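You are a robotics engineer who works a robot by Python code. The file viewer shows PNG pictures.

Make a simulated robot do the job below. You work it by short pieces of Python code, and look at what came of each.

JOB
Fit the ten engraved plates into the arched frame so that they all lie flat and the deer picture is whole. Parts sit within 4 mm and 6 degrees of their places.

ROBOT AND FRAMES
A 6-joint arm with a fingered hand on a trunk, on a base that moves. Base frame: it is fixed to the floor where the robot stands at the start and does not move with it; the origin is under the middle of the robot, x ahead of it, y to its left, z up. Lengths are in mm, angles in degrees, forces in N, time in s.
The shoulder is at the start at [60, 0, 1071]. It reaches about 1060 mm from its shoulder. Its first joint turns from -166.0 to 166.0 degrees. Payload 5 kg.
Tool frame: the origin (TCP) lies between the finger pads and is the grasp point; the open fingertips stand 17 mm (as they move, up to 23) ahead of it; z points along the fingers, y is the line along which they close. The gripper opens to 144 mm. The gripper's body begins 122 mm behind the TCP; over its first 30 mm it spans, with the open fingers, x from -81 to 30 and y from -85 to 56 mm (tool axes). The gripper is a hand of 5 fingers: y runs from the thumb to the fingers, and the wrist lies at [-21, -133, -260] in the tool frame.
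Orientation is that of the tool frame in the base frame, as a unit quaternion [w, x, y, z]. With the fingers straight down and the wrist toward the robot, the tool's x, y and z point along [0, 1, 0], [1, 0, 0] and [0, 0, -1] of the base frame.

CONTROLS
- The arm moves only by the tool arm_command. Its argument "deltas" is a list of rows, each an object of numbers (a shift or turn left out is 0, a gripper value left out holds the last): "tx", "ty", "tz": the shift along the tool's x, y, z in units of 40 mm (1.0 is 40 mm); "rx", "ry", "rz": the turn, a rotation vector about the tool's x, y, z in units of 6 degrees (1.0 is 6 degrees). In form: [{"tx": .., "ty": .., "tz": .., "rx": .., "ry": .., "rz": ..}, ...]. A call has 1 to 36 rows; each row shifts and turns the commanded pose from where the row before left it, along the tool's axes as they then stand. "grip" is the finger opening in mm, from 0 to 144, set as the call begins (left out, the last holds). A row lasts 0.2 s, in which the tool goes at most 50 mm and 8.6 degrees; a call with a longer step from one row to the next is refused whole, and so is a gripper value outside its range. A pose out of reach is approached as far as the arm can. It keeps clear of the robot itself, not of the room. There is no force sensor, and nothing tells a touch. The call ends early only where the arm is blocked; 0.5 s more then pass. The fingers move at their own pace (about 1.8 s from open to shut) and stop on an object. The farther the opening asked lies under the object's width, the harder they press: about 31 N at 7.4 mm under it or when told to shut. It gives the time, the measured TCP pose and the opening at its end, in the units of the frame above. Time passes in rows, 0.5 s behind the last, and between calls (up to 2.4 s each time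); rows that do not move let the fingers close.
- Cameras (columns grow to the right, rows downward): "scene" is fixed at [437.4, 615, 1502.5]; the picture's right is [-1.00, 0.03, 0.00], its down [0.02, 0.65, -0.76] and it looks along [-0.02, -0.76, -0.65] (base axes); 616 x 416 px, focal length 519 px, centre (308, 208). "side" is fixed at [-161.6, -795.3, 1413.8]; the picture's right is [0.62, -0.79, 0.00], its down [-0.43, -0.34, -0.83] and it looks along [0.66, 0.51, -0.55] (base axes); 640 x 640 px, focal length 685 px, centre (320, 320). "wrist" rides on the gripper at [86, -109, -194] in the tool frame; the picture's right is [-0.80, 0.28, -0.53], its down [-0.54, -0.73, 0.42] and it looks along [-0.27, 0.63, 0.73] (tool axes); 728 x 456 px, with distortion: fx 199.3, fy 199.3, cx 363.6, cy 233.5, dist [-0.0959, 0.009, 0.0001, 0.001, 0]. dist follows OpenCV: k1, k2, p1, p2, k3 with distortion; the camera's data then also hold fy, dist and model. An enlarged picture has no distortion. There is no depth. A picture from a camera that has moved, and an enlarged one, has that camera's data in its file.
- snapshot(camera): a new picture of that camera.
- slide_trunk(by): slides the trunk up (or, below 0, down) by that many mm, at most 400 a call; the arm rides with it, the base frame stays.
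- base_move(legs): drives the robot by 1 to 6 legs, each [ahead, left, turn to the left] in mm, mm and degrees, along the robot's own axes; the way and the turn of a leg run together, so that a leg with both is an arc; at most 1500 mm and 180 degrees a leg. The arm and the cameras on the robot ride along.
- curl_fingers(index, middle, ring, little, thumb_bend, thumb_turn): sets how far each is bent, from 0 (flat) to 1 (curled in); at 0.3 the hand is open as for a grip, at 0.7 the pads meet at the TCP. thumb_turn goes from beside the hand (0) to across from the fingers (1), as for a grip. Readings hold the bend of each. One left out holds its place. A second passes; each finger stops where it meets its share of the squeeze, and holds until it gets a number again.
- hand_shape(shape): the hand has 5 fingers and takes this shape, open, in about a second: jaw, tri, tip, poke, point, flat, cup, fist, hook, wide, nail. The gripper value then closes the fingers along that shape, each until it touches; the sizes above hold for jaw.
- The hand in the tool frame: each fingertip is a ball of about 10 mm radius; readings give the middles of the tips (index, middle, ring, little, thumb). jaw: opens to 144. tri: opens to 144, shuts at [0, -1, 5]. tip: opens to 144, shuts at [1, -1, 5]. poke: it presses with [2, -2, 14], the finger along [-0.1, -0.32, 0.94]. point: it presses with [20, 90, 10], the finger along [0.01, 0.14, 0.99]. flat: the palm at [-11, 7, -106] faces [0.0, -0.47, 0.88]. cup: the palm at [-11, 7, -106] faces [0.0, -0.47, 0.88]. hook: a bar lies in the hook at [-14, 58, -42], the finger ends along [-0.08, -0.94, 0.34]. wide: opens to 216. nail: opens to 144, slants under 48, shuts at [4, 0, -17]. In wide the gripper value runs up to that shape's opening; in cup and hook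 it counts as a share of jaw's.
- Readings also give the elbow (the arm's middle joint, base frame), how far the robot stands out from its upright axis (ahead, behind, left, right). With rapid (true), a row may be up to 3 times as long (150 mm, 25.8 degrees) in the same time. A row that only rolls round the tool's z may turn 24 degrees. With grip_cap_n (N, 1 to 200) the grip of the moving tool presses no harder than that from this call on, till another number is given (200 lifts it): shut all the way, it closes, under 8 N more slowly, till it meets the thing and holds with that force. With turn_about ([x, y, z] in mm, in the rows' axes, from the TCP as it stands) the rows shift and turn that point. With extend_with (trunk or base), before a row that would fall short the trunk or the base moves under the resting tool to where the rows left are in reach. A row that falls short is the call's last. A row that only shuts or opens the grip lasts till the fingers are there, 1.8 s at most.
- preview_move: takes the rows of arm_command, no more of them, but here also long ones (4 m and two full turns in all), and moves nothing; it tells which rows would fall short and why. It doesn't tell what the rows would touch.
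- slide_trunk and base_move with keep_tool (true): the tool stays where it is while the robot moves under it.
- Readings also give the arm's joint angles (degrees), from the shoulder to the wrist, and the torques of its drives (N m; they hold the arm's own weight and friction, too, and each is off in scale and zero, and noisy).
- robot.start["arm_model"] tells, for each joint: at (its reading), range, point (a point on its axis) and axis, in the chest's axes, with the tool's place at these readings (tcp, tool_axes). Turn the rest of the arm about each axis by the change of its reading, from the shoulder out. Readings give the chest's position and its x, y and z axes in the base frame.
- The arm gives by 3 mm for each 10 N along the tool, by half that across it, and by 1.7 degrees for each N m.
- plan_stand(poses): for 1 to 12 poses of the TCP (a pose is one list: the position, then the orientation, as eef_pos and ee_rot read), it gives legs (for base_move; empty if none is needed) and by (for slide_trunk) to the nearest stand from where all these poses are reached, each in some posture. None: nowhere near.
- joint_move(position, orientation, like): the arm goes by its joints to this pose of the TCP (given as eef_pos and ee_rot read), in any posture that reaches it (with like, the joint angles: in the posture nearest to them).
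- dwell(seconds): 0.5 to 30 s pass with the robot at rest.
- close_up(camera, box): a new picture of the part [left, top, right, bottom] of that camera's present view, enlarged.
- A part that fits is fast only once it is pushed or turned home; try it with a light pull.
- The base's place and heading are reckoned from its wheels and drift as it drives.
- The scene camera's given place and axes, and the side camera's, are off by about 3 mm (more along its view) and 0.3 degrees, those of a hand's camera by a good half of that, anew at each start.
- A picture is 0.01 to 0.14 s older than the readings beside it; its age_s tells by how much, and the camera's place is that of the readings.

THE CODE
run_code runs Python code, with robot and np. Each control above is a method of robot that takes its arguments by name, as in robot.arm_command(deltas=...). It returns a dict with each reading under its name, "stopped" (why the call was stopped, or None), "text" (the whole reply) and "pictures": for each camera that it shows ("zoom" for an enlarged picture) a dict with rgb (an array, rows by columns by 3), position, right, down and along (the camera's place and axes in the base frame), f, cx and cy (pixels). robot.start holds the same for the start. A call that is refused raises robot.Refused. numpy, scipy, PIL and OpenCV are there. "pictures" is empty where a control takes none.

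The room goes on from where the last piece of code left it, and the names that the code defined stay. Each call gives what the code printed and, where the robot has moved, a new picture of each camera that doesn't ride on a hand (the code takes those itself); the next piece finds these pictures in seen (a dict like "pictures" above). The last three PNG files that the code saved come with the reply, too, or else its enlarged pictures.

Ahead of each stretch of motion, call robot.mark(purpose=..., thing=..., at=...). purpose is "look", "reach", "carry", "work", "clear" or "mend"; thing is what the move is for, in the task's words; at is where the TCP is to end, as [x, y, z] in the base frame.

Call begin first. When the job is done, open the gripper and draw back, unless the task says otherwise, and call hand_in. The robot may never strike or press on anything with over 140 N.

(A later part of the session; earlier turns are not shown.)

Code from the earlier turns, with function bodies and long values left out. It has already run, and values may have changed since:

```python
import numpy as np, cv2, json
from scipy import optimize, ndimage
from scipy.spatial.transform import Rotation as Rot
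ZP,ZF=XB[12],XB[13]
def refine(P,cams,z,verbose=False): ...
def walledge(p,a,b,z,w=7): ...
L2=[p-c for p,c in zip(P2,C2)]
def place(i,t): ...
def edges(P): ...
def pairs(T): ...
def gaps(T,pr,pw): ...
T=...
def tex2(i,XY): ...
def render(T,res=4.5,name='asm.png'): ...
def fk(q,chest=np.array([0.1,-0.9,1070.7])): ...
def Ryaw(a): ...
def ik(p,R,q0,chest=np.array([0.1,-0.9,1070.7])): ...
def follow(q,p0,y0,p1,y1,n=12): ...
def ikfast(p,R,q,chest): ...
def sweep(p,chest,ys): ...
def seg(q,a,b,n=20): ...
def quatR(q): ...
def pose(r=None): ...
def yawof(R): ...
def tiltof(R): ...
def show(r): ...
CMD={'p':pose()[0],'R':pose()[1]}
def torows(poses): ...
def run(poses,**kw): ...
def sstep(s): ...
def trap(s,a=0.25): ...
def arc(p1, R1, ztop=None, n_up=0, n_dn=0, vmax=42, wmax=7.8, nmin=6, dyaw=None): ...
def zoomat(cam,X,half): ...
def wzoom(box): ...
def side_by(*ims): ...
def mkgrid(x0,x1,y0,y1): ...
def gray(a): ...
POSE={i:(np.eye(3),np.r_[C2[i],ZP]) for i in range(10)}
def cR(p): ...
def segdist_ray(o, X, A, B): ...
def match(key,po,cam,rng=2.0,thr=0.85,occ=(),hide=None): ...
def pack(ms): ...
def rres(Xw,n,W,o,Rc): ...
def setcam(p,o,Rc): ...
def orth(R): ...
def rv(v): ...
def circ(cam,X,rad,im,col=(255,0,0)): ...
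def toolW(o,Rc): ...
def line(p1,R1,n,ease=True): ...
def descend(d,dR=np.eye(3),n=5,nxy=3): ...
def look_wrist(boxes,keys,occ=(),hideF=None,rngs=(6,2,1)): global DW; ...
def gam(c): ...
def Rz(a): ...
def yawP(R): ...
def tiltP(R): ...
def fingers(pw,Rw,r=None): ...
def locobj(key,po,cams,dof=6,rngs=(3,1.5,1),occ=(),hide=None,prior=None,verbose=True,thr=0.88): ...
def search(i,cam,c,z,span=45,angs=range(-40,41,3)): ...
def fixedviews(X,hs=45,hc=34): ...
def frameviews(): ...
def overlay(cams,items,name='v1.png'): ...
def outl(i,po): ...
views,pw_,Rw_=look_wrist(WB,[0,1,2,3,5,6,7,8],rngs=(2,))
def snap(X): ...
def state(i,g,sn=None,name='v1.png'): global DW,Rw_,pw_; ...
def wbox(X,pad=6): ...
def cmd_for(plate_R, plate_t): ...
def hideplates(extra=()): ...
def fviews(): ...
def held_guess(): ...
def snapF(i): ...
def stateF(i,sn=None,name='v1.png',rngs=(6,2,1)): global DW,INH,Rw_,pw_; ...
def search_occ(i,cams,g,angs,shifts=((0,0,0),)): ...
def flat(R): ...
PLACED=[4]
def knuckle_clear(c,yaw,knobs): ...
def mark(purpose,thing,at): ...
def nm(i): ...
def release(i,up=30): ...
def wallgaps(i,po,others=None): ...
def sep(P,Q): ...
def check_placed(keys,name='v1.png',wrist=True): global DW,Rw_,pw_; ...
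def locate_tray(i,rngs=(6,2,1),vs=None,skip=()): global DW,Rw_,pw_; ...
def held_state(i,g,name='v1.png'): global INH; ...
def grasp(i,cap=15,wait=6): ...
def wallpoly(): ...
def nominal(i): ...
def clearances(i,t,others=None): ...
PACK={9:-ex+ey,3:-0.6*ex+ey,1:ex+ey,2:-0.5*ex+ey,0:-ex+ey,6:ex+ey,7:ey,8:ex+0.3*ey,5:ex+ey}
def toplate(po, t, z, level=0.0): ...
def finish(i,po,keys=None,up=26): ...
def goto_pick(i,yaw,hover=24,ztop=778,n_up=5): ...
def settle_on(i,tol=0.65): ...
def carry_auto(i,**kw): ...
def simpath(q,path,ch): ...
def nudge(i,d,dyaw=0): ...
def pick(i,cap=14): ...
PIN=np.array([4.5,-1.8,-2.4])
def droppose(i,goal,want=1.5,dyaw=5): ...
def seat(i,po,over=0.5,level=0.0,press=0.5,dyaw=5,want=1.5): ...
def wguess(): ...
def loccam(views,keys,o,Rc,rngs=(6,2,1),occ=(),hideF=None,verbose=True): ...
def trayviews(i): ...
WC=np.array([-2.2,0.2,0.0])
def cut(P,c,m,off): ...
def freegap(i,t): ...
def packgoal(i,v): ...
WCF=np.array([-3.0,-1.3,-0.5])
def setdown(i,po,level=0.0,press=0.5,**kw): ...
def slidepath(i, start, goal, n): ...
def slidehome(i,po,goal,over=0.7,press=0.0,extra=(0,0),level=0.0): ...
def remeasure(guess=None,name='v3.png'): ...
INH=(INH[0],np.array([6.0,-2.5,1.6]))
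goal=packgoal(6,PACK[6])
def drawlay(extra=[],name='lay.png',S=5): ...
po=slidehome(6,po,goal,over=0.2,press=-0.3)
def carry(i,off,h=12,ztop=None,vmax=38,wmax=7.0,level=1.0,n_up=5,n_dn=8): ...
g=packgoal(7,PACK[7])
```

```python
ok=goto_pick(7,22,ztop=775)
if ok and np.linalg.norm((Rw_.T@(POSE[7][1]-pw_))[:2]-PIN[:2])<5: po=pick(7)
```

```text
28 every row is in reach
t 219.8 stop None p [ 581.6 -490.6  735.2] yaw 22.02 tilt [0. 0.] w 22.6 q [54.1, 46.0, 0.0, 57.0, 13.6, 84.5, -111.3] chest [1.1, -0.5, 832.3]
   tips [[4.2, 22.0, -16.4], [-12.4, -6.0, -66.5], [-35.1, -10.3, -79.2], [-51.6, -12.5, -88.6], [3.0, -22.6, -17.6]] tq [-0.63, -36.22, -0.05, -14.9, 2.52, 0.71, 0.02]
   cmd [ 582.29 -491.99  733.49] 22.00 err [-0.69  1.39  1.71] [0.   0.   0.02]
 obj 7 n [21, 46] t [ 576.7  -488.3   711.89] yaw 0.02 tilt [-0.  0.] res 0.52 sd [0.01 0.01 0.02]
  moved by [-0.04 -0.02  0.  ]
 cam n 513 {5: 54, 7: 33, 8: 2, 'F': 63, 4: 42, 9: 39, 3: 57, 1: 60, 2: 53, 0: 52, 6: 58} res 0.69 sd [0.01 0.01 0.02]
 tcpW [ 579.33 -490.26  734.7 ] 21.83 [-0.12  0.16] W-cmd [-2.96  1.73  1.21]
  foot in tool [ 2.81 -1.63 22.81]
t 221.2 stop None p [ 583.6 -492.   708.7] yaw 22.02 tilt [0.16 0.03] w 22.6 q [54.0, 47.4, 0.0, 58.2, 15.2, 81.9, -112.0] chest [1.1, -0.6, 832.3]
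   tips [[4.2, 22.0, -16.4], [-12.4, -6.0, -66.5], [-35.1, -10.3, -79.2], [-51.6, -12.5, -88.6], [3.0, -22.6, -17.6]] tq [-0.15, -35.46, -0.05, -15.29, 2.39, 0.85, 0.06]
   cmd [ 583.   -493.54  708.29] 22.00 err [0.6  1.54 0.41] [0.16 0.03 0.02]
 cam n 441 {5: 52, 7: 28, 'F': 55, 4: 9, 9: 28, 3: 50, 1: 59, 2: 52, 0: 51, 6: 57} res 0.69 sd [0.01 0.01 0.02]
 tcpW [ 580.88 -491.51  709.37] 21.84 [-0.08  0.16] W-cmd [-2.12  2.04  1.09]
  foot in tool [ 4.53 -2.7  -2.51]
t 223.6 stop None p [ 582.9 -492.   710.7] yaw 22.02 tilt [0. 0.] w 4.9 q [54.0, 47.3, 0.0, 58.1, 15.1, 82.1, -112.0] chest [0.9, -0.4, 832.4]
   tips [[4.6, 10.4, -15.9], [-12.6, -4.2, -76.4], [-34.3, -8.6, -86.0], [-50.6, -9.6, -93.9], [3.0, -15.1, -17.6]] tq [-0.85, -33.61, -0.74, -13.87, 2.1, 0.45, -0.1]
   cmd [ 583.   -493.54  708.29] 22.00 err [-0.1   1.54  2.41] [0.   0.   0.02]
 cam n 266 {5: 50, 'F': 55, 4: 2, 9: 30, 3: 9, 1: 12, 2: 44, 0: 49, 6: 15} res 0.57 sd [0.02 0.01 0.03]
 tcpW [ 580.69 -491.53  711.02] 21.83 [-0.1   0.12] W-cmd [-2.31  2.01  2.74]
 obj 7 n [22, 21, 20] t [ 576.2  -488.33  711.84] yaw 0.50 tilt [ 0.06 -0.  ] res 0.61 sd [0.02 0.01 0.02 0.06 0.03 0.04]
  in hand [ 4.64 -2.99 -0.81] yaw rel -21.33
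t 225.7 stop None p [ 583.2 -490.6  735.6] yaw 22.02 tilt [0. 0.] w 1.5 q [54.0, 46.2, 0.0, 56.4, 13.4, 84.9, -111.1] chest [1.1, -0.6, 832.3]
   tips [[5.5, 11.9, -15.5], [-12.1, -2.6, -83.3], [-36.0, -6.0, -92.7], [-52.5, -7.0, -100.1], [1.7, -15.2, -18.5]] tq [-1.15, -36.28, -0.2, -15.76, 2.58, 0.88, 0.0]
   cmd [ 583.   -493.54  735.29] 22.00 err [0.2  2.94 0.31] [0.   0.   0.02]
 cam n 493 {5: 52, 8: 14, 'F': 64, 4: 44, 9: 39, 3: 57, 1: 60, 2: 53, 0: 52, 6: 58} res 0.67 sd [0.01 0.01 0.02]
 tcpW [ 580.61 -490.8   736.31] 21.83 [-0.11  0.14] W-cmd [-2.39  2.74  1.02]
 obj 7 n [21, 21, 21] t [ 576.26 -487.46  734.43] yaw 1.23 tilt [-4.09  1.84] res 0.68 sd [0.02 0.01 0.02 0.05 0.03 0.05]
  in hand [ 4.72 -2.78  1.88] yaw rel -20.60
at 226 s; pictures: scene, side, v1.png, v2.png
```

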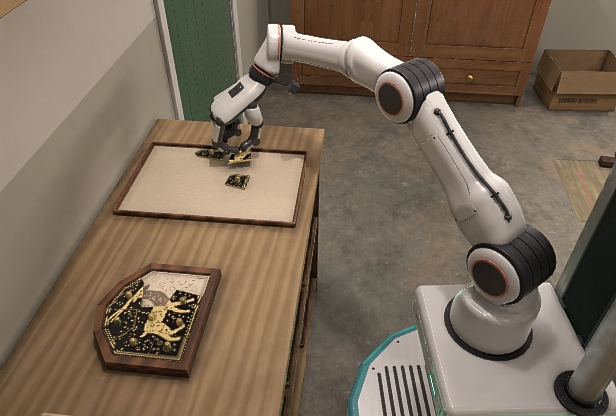

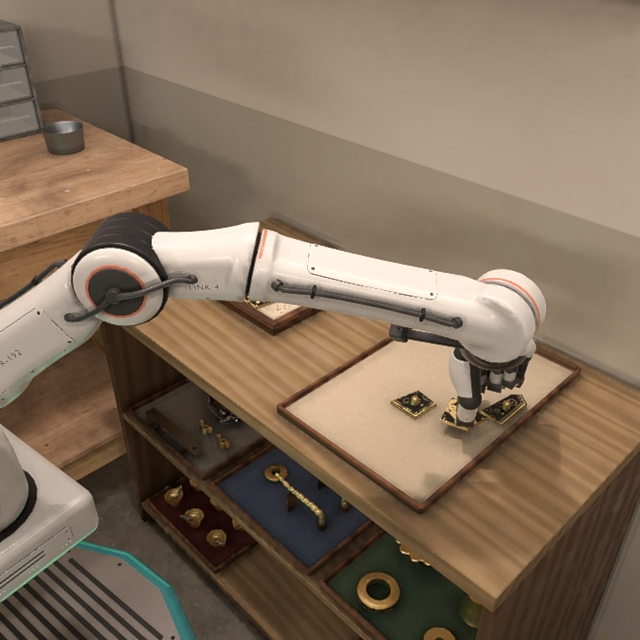

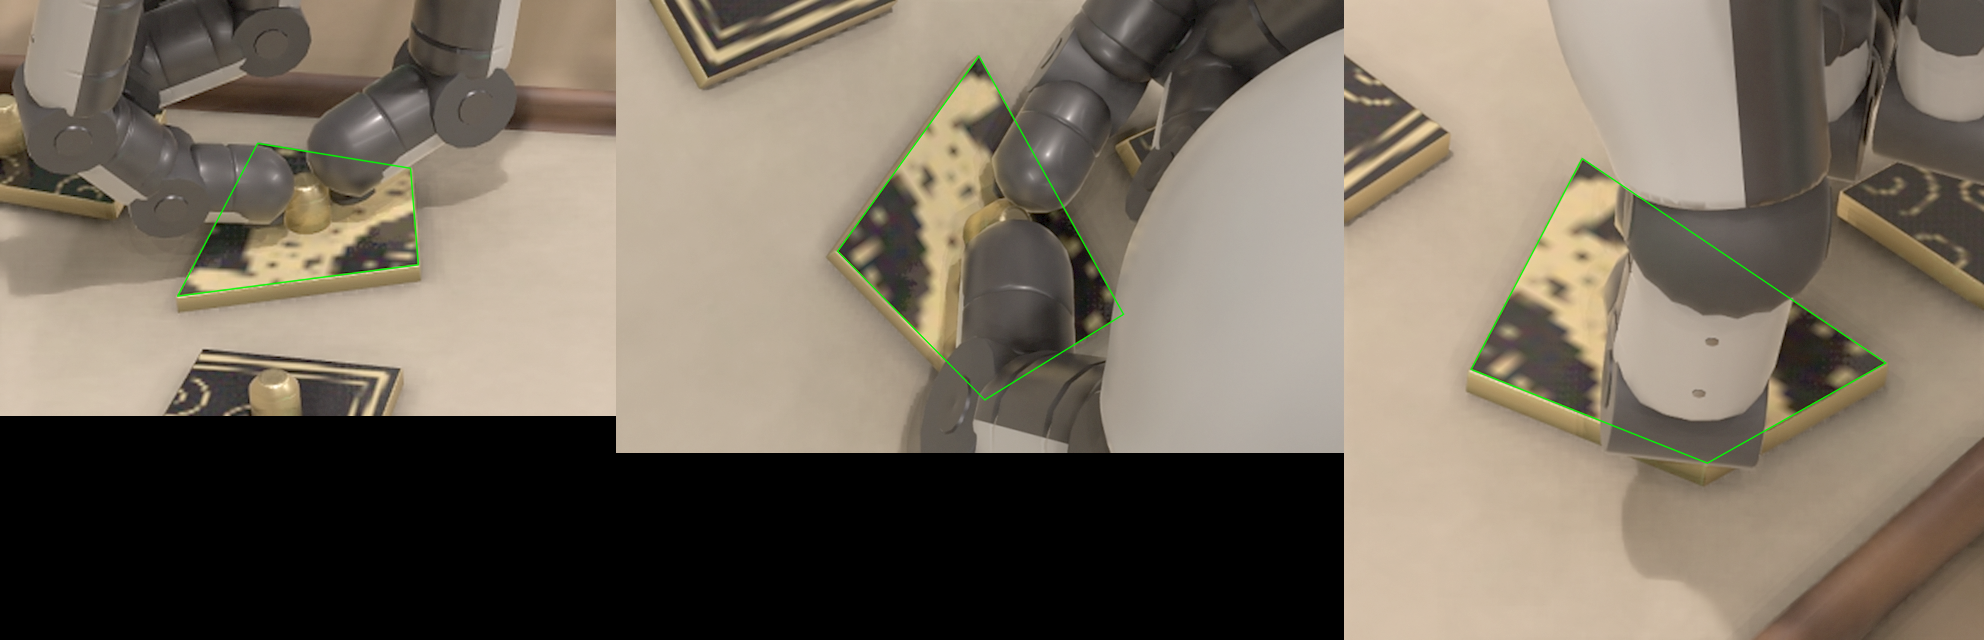

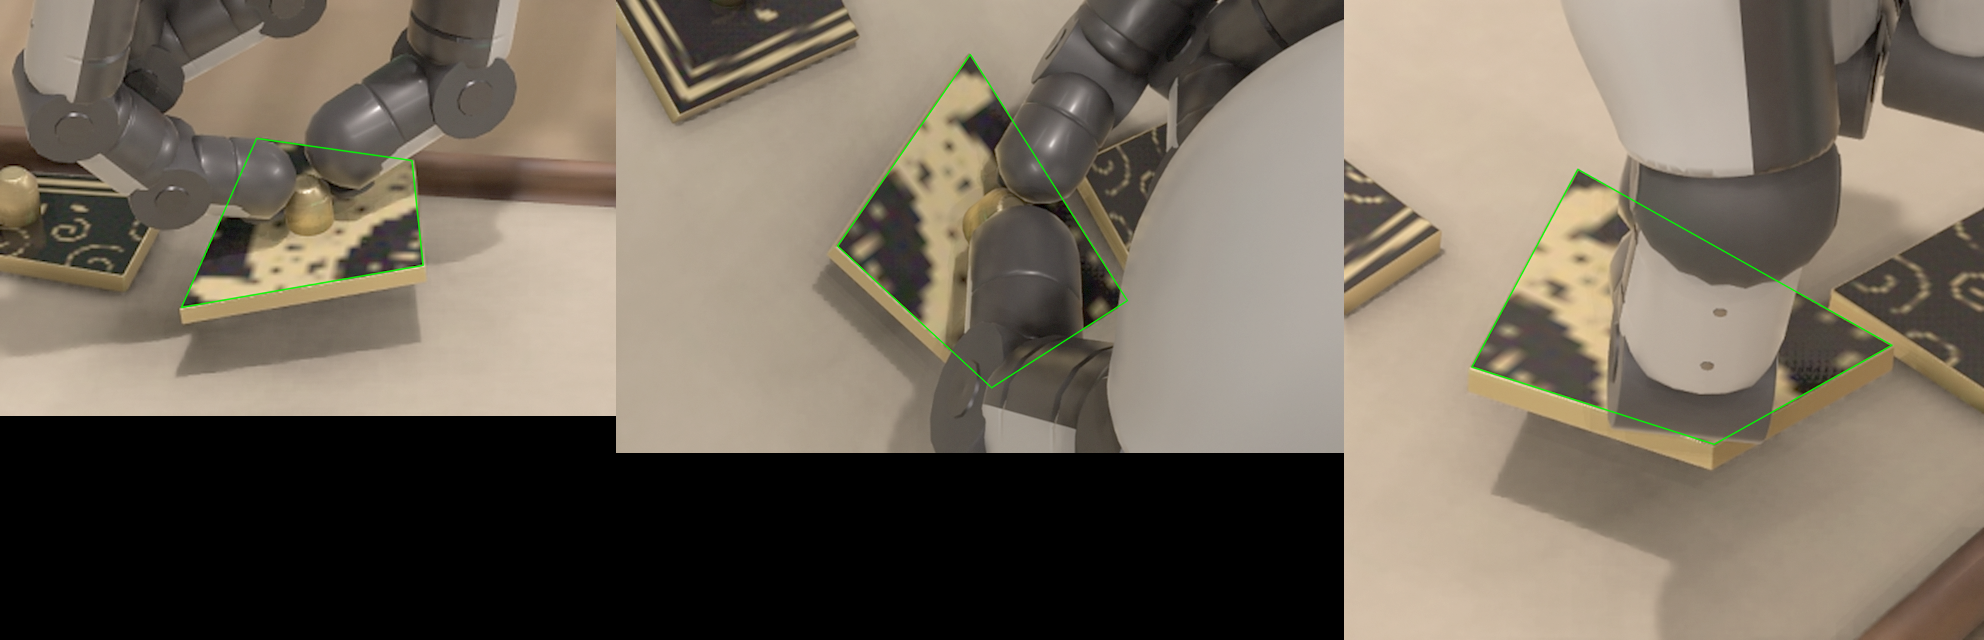

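```python
po=carry_auto(7,h=12,wmax=7.2,n_up=4,n_dn=7)
```

```text
goal off [ 0.05 -0.36  1.25] drop [  0.    -2.91 -13.69] 1.58
24 [704.26 -54.73 737.13] -73.68674371785109 [-2.24 -3.89] every row is in reach
t 231.0 stop None p [705.7 -52.7 738.5] yaw -73.63 tilt [-2.22 -3.91] w 1.5 q [-7.8, 25.6, 0.0, 90.3, -65.9, 73.9, 83.0] chest [0.8, 0.6, 833.5]
   tips [[4.8, 11.1, -15.3], [-12.1, -2.6, -83.3], [-36.0, -6.0, -92.7], [-52.5, -7.0, -100.1], [2.8, -14.7, -18.3]] tq [-0.11, -29.48, -0.21, -14.75, -2.53, -0.4, -0.04]
   cmd [704.26 -54.73 737.13] -73.69 err [1.44 2.03 1.37] [ 0.02 -0.02  0.05]
 cam n 788 {4: 55, 9: 89, 3: 129, 1: 157, 2: 178, 0: 56, 6: 124} res 0.66 sd [0.03 0.03 0.02]
 obj 7 n [13, 20, 27] t [706.76 -51.07 736.66] yaw -97.19 tilt [0.03 0.9 ] res 0.82 sd [0.01 0.02 0.01 0.05 0.05 0.05]
 tcpW [702.57 -54.88 739.  ] -73.81 [-2.09 -3.72] W-cmd [-1.69 -0.15  1.87]
 in hand [ 4.96 -2.62  2.47] change [0.24 0.16 0.59] [ 0.09 -0.94  2.88]
[13.45 14.11 14.36 13.37] {6: np.float64(2.48)} from drop [1.62 1.04] -2.93
at 231 s; pictures: scene, side, v1.png
```

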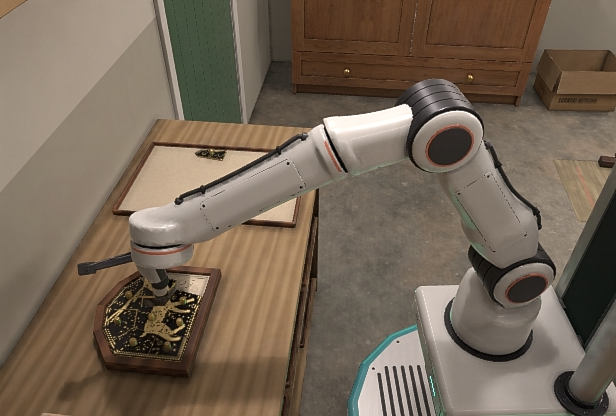

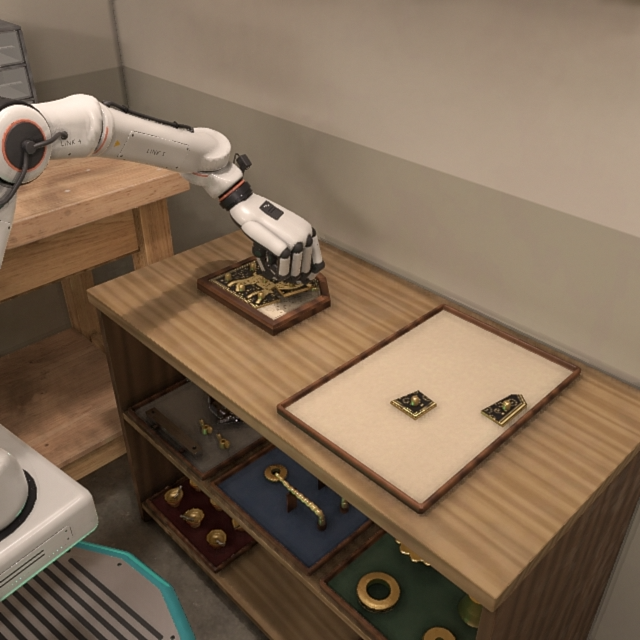

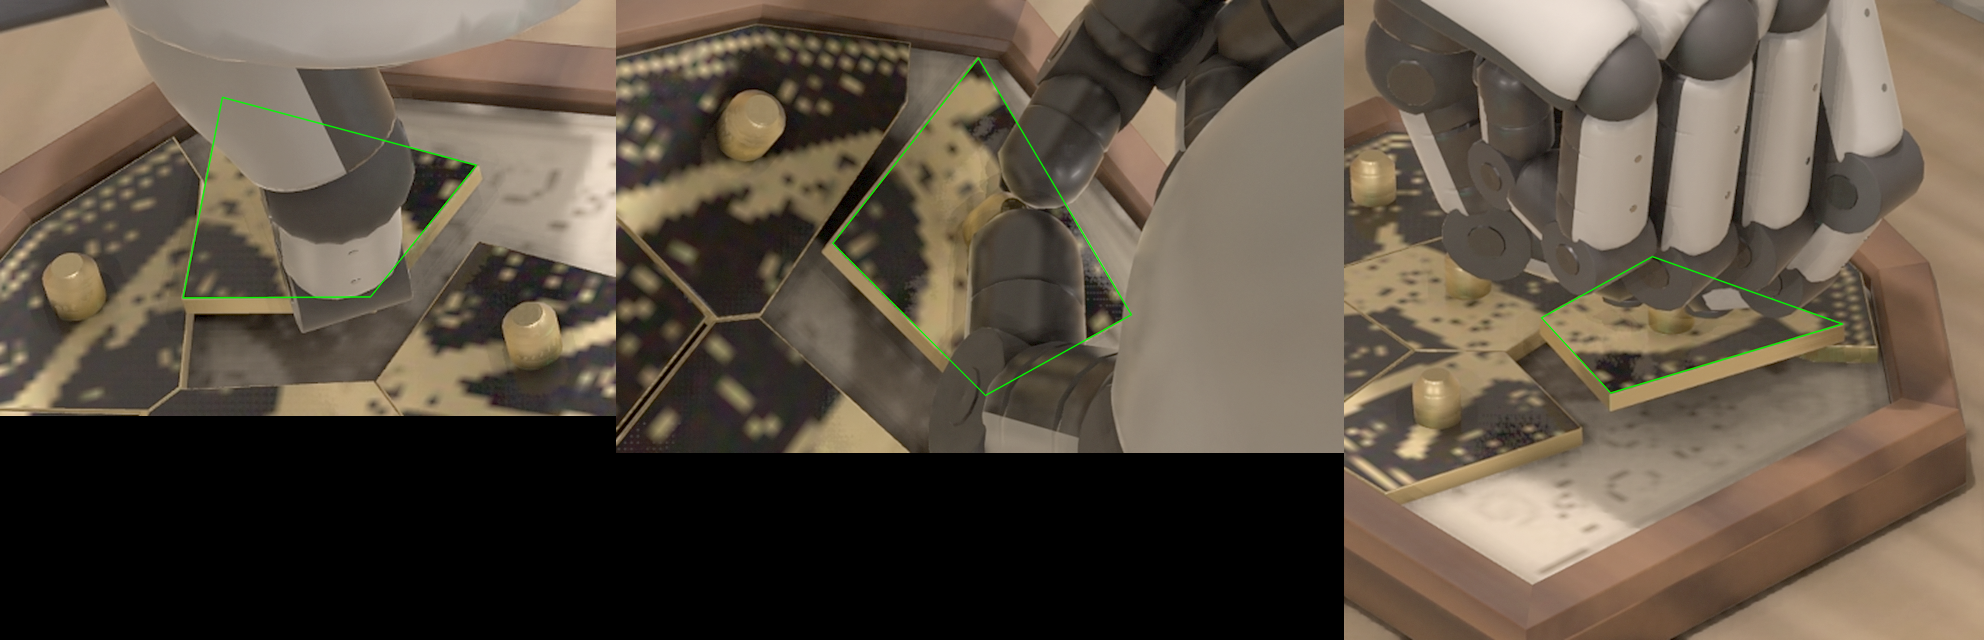

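```python
po,goal=setdown(7,po,level=1.0,press=0.0,want=2.0,dyaw=4)
```

```text
drop off [  0.    -3.22 -15.16] clear 2.10
t 232.3 stop None p [702.7 -53.8 724.8] yaw -70.76 tilt [-2.1  -4.77] w 1.5 q [-7.5, 24.7, 0.0, 94.0, -66.2, 68.5, 85.6] chest [0.7, 0.6, 833.6]
   tips [[5.2, 10.8, -15.1], [-12.1, -2.6, -83.3], [-36.0, -6.0, -92.7], [-52.5, -7.0, -100.1], [2.8, -14.7, -18.3]] tq [-0.6, -26.81, -0.29, -13.35, -2.09, -0.45, -0.07]
   cmd [702.5  -57.45 723.27] -70.80 err [0.2  3.65 1.53] [-0.08  0.13  0.03]
 cam n 765 {4: 55, 9: 79, 3: 138, 1: 157, 2: 167, 0: 43, 6: 126} res 0.59 sd [0.03 0.03 0.02]
 obj 7 n [13, 20, 23] t [704.82 -52.08 722.85] yaw -94.39 tilt [-0.13  0.11] res 0.70 sd [0.01 0.02 0.02 0.05 0.06 0.04]
 tcpW [700.82 -56.07 725.11] -70.95 [-2.04 -4.59] W-cmd [-1.68  1.38  1.84]
 in hand [ 4.94 -2.59  2.43] change [-0.02  0.03 -0.04] [0.01 0.02 0.11]
 off drop [-0.    1.49] -0.13 z [-0.12 -0.03  0.09  0.01] {0: np.float64(3.47)}
at 232 s; pictures: scene, side, v1.png
```

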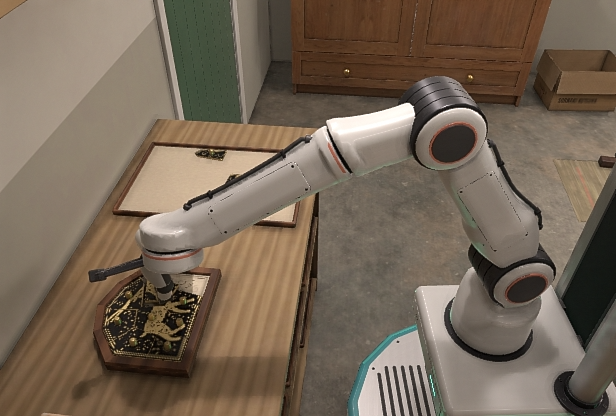

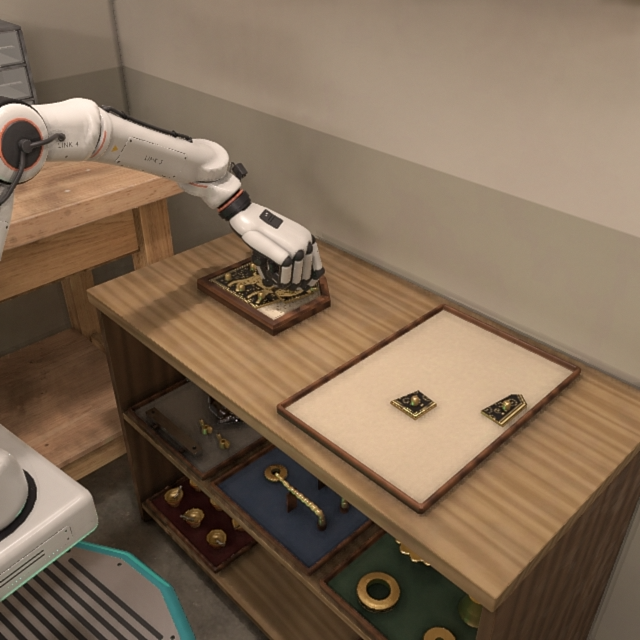

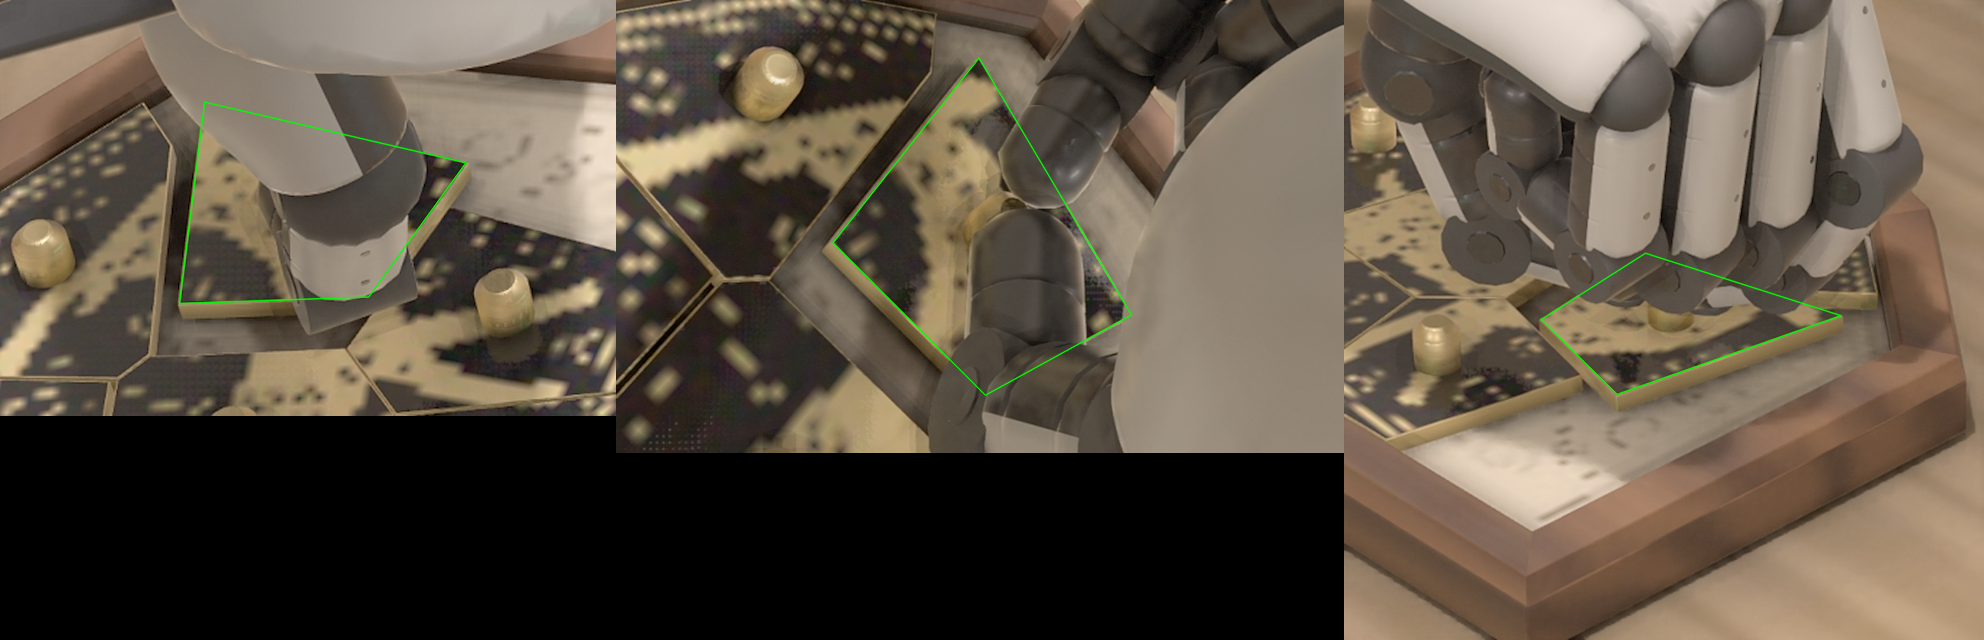

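```python
po=slidehome(7,po,goal,over=1.7,press=-0.1,extra=(0.4,0))
```

```text
bulge -0.5 [2.69 2.65 2.57 2.45 2.29 2.01 1.53 1.09 0.69 0.33 0.  ]
t 233.6 stop None p [707.8 -41.5 725. ] yaw -70.87 tilt [-2.12 -4.66] w 1.5 q [-8.9, 25.5, 0.0, 92.8, -66.4, 70.0, 85.8] chest [0.8, 0.5, 833.5]
   tips [[5.2, 10.8, -15.1], [-12.1, -2.6, -83.3], [-36.0, -6.0, -92.7], [-52.5, -7.0, -100.1], [2.1, -13.4, -18.3]] tq [-2.45, -26.0, -0.36, -13.15, -1.13, -0.06, -0.12]
   cmd [706.52 -42.14 723.38] -70.67 err [1.28 0.64 1.62] [-0.1   0.24 -0.22]
 cam n 737 {4: 64, 9: 79, 3: 142, 1: 151, 2: 151, 0: 25, 6: 125} res 0.68 sd [0.03 0.02 0.02]
 obj 7 n [12, 20, 24] t [707.89 -38.89 722.85] yaw -92.13 tilt [-0.09  0.05] res 0.67 sd [0.01 0.02 0.01 0.05 0.06 0.04]
 tcpW [704.06 -42.66 725.08] -71.05 [-2.07 -4.61] W-cmd [-2.46 -0.52  1.7 ]
 in hand [ 4.7  -2.46  2.39] change [-0.24  0.13 -0.04] [ 0.2   0.19 -2.35]
 off goal [-0.15 -0.47] 2.13 z [-0.07 -0.03  0.05  0.02] {2: np.float64(1.15), 0: np.float64(0.74), 6: np.float64(0.82)}
at 234 s; pictures: scene, side, v1.png
```

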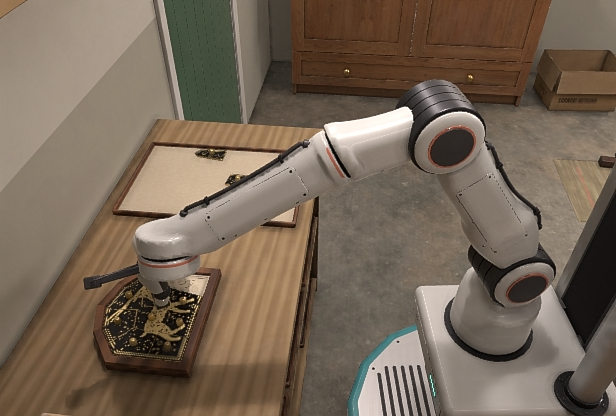

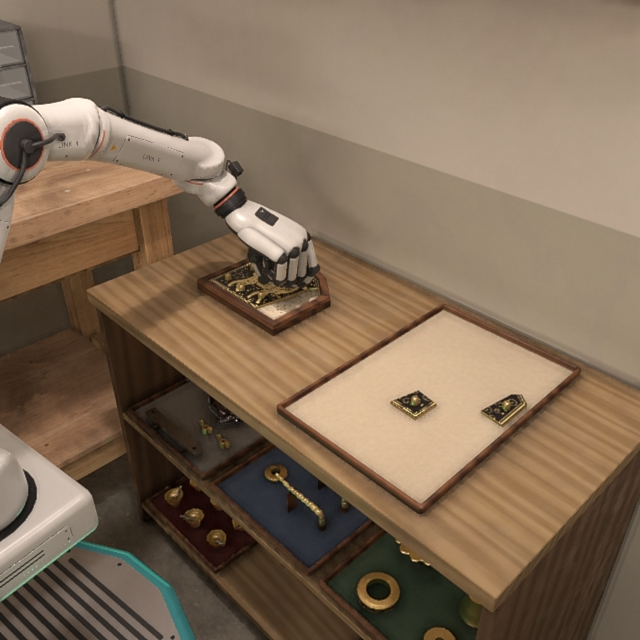

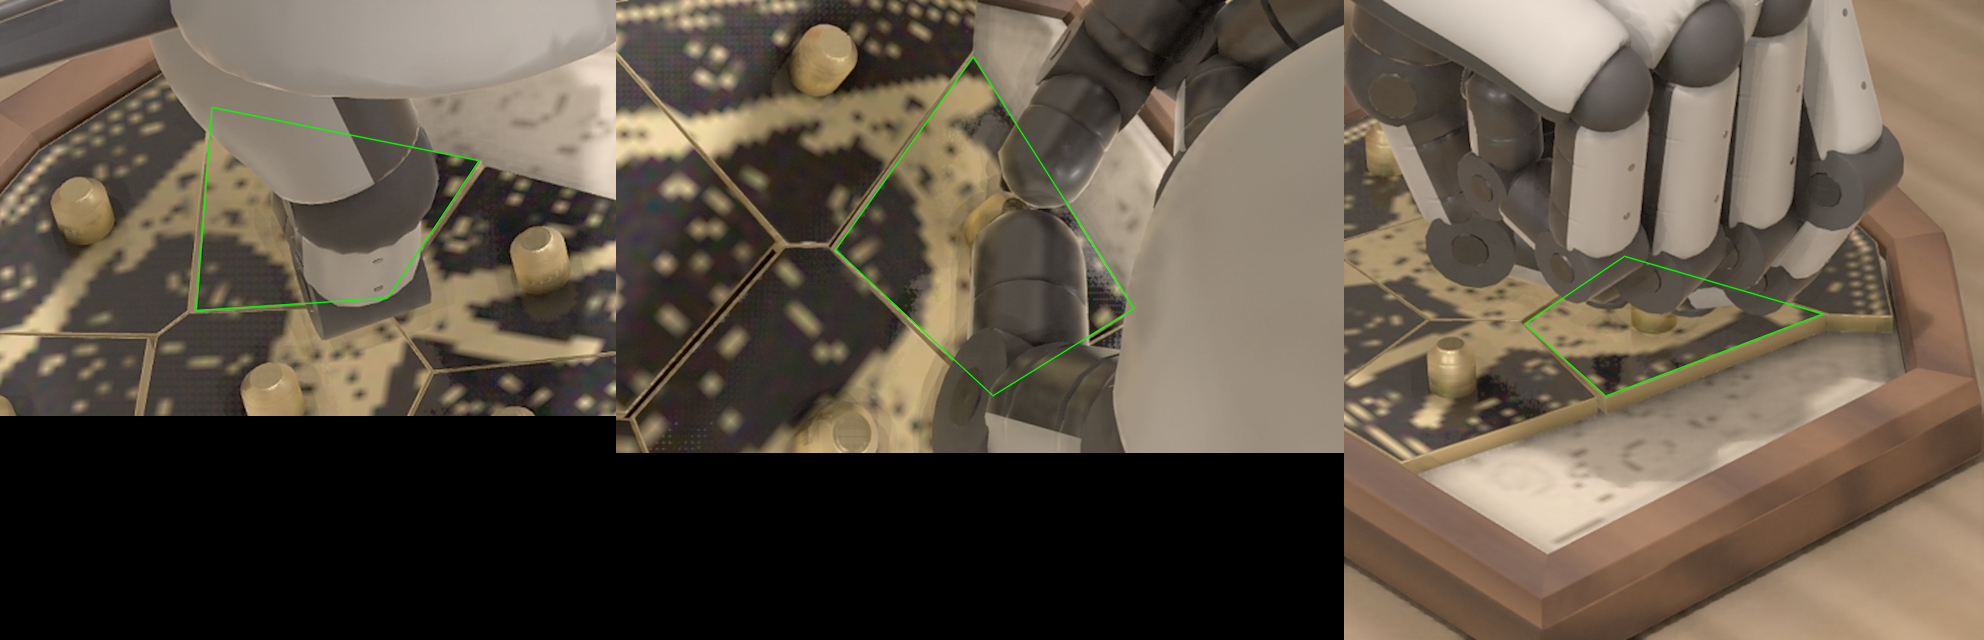

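```python
def trial(po7):
    sv=dict(POSE);sp=list(PLACED)
    try:
        POSE[7]=(Rz(yawP(po7[0])),np.r_[po7[1][:2],ZF+5]);PLACED.append(7)
        g8=packgoal(8,PACK[8]);print(' goal8 off',g8-nominal(8),'free',freegap(8,g8),wallgaps(8,(Rz(g8[0]),np.r_[g8[1:],ZF+5])))
        POSE[8]=(Rz(g8[0]),np.r_[g8[1:],ZF+5]);PLACED.append(8)
        r=optimize.minimize(lambda x:-freegap(5,nominal(5)+x),np.zeros(3),method='Nelder-Mead');print(' best 5',r.x,-r.fun)
    finally:
        POSE.update(sv);PLACED[:]=sp
trial(po);trial((Rz(goal[0]),np.r_[goal[1:],0]))
drawlay([(outl(7,po)[:,:2],'red'),(place(7,goal),'green')])
```

```text
goal8 off [ 0.08  0.86 -0.27] free 3.6511990320065024e-08 {'w0': array([0.95, 1.05]), 'w1': array([0.36, 0.37]), 0: np.float64(2.3), 6: np.float64(1.88), 7: np.float64(0.79)}
 best 5 [-0.02  0.    0.01] 0.7763992188649703
 goal8 off [0.01 1.67 0.53] free 1.5849060952533023e-10 {'w0': array([1.9 , 1.91]), 'w1': array([0.36, 0.38]), 0: np.float64(2.77), 6: np.float64(0.78), 7: np.float64(1.34)}
 best 5 [-0.02  0.    0.01] 0.7763992188649703
at 234 s; pictures: lay.png
```

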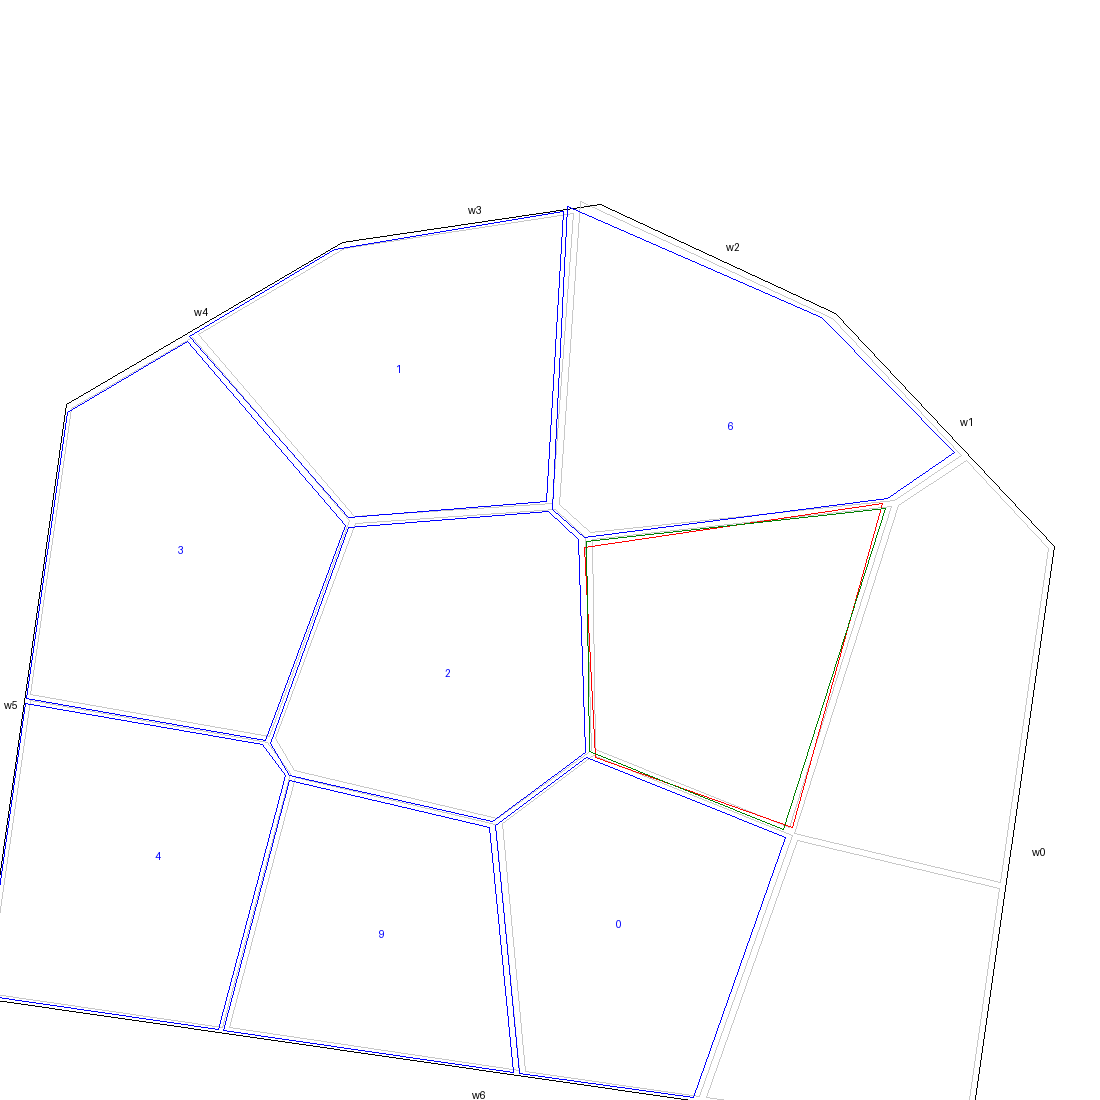

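```python
po=nudge(7,[0.1,0.6,0],-2.8)
```

```text
t 234.2 stop None p [707.4 -39.4 725.3] yaw -73.54 tilt [-2.57 -4.66] w 1.4 q [-9.3, 26.5, 0.0, 91.4, -66.9, 72.7, 86.7] chest [0.7, 0.4, 833.6]
   tips [[5.2, 10.8, -15.1], [-12.1, -2.6, -83.3], [-36.0, -6.0, -92.7], [-52.5, -7.0, -100.1], [2.1, -13.4, -18.3]] tq [-3.55, -26.65, -0.49, -12.93, -1.17, -0.51, -0.07]
   cmd [706.62 -41.54 723.38] -73.47 err [0.78 2.14 1.92] [-0.32  0.13 -0.08]
 cam n 710 {4: 53, 9: 81, 3: 129, 1: 156, 2: 149, 0: 19, 6: 123} res 0.75 sd [0.04 0.03 0.02]
 obj 7 n [13, 20, 24] t [707.67 -38.04 722.84] yaw -93.99 tilt [-0.13  0.06] res 0.88 sd [0.02 0.02 0.02 0.05 0.06 0.05]
 tcpW [703.77 -41.64 725.06] -73.59 [-2.35 -4.62] W-cmd [-2.85 -0.1   1.68]
 in hand [ 4.61 -2.48  2.37] change [-0.09 -0.02 -0.02] [ 0.11 -0.06 -0.67]
 off nominal [-0.73  1.62] 0.31 z [-0.11 -0.06  0.05  0.03] {2: np.float64(0.49), 0: np.float64(0.76), 6: np.float64(1.22)}
at 234 s; pictures: scene, side, v1.png
```

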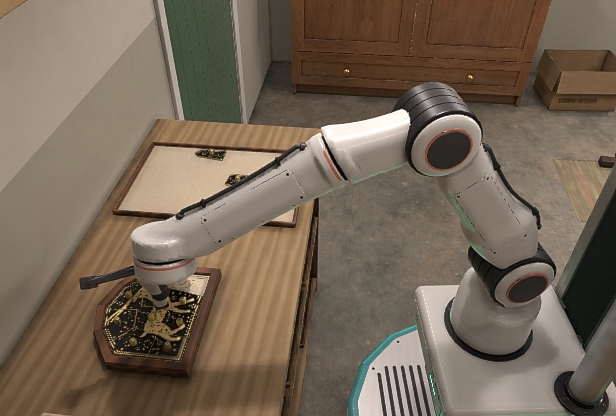

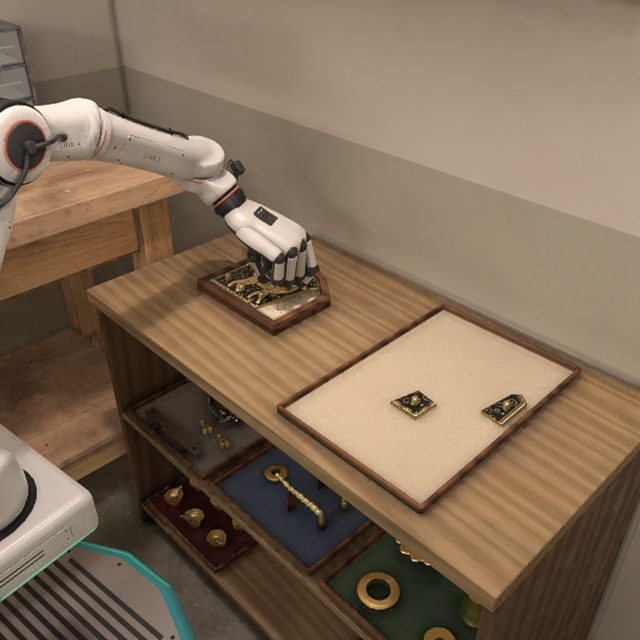

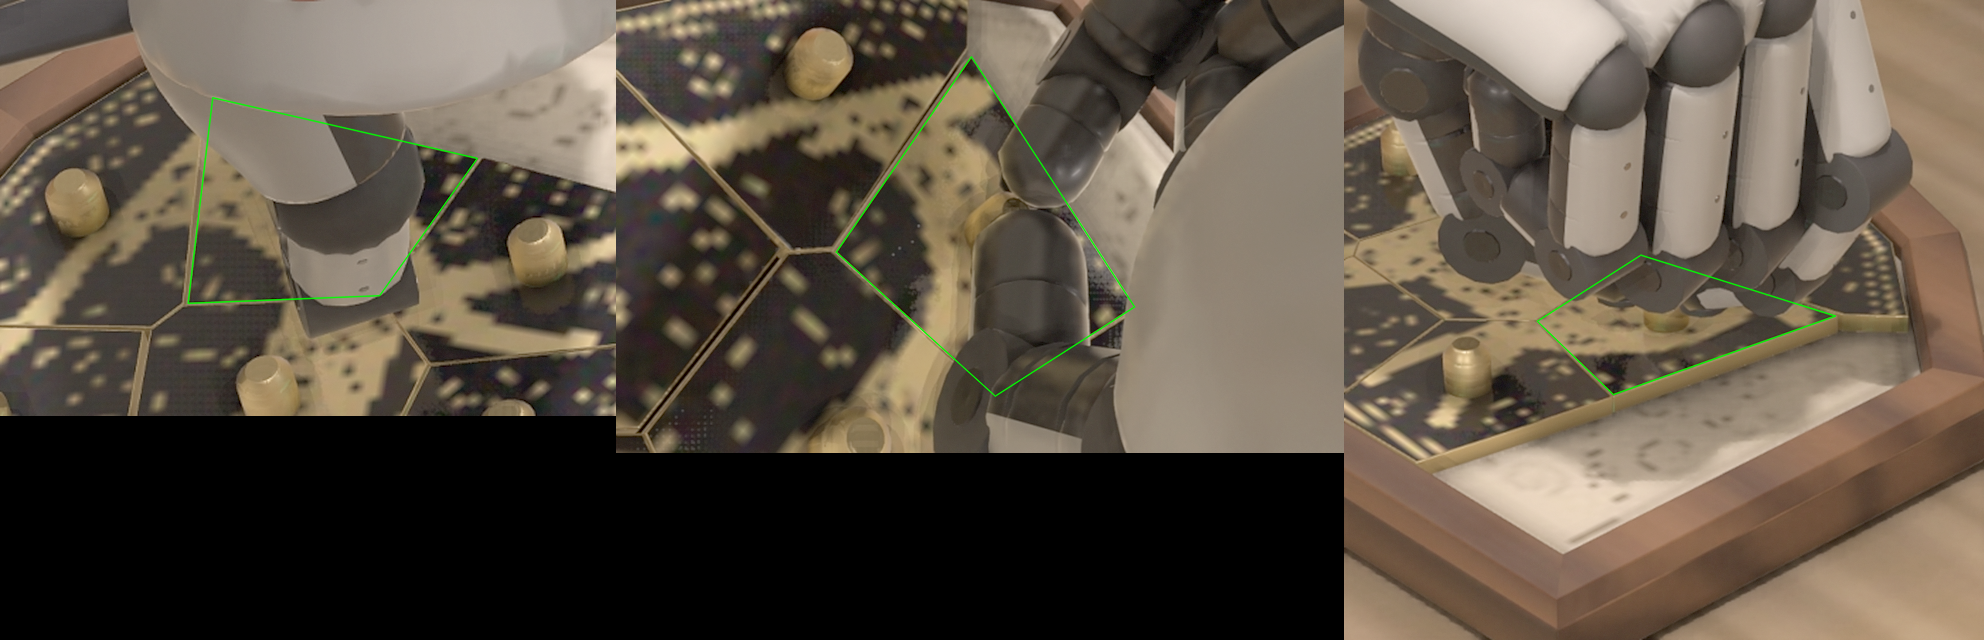

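```python
finish(7,po,keys=[7])
remeasure()
```

```text
t 236.9 stop None p [707.9 -40.6 749.7] yaw -73.30 tilt [-2.46 -4.53] w 23.1 q [-9.2, 24.9, 0.0, 89.8, -66.5, 75.3, 83.1] chest [0.8, 0.6, 833.5]
   tips [[3.8, 21.8, -15.8], [-13.2, -5.7, -67.2], [-34.8, -9.5, -79.0], [-51.2, -10.0, -87.9], [3.0, -22.7, -18.3]] tq [0.38, -28.6, -0.57, -14.37, -2.26, -0.52, -0.03]
   cmd [706.62 -41.54 749.38] -73.47 err [1.28 0.94 0.32] [-0.23  0.27  0.14]
 obj F n [11, 13] t [  2.61 -15.09 717.86] yaw 1.39 tilt [-0.  0.] res 0.56 sd [0.1  0.13 0.08]
 obj 7 n [50, 15] t [707.66 -38.13 722.87] yaw -94.01 tilt [-0.07 -0.02] res 0.46 sd [0.01 0.01 0.01 0.03 0.02 0.02]
    off nominal [2.7  3.45] 1.62 corner z [-0.01 -0.03  0.01  0.06]
    gaps 7 {2: np.float64(0.57), 0: np.float64(0.78), 6: np.float64(1.23)}
 obj F n [11, 14] t [  2.63 -14.81 717.86] yaw 1.36 tilt [-0.  0.] res 0.46 sd [0.09 0.12 0.07]
 frame centre moved in all [2.58 2.45 0.  ] yaw 1.36
   4 True off nominal [-0.4   0.85] -0.01
   9 True off nominal [-0.41  1.2 ] 0.08
   3 True off nominal [-0.75  0.86] -0.03
   1 True off nominal [0.05 1.63] 0.67
   2 True off nominal [-0.5   1.19] 0.25
   0 True off nominal [-0.25  1.54] 0.27
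   6 True off nominal [-0.34  1.66] 1.23
   7 True off nominal [-0.72  1.49] 0.26
    gaps 4 {'w5': array([0.34, 0.38]), 'w6': array([0.61, 0.63]), 9: np.float64(0.89), 3: np.float64(0.88), 2: np.float64(0.64)}
    gaps 9 {'w6': array([0.58, 0.59]), 4: np.float64(0.89), 2: np.float64(1.11), 0: np.float64(0.9)}
    gaps 3 {'w4': array([1.32, 1.35]), 'w5': array([0.35, 0.38]), 4: np.float64(0.88), 1: np.float64(0.81), 2: np.float64(0.77)}
    gaps 1 {'w3': array([0.42, 1.01]), 'w4': array([0.32, 0.69]), 3: np.float64(0.81), 2: np.float64(1.81), 6: np.float64(0.87)}
    gaps 2 {4: np.float64(0.64), 9: np.float64(1.11), 3: np.float64(0.77), 1: np.float64(1.81), 0: np.float64(0.73), 6: np.float64(0.87), 7: np.float64(0.68)}
    gaps 0 {'w6': array([0.59, 0.77]), 9: np.float64(0.9), 2: np.float64(0.73), 7: np.float64(0.85)}
    gaps 6 {'w1': array([1.67, 2.49]), 'w2': array([1.88, 3.04]), 'w3': array([-0.55]), 1: np.float64(0.87), 2: np.float64(0.87), 7: np.float64(1.24)}
    gaps 7 {2: np.float64(0.68), 0: np.float64(0.85), 6: np.float64(1.24)}
at 237 s; pictures: scene, side, v1.png, v3.png
```

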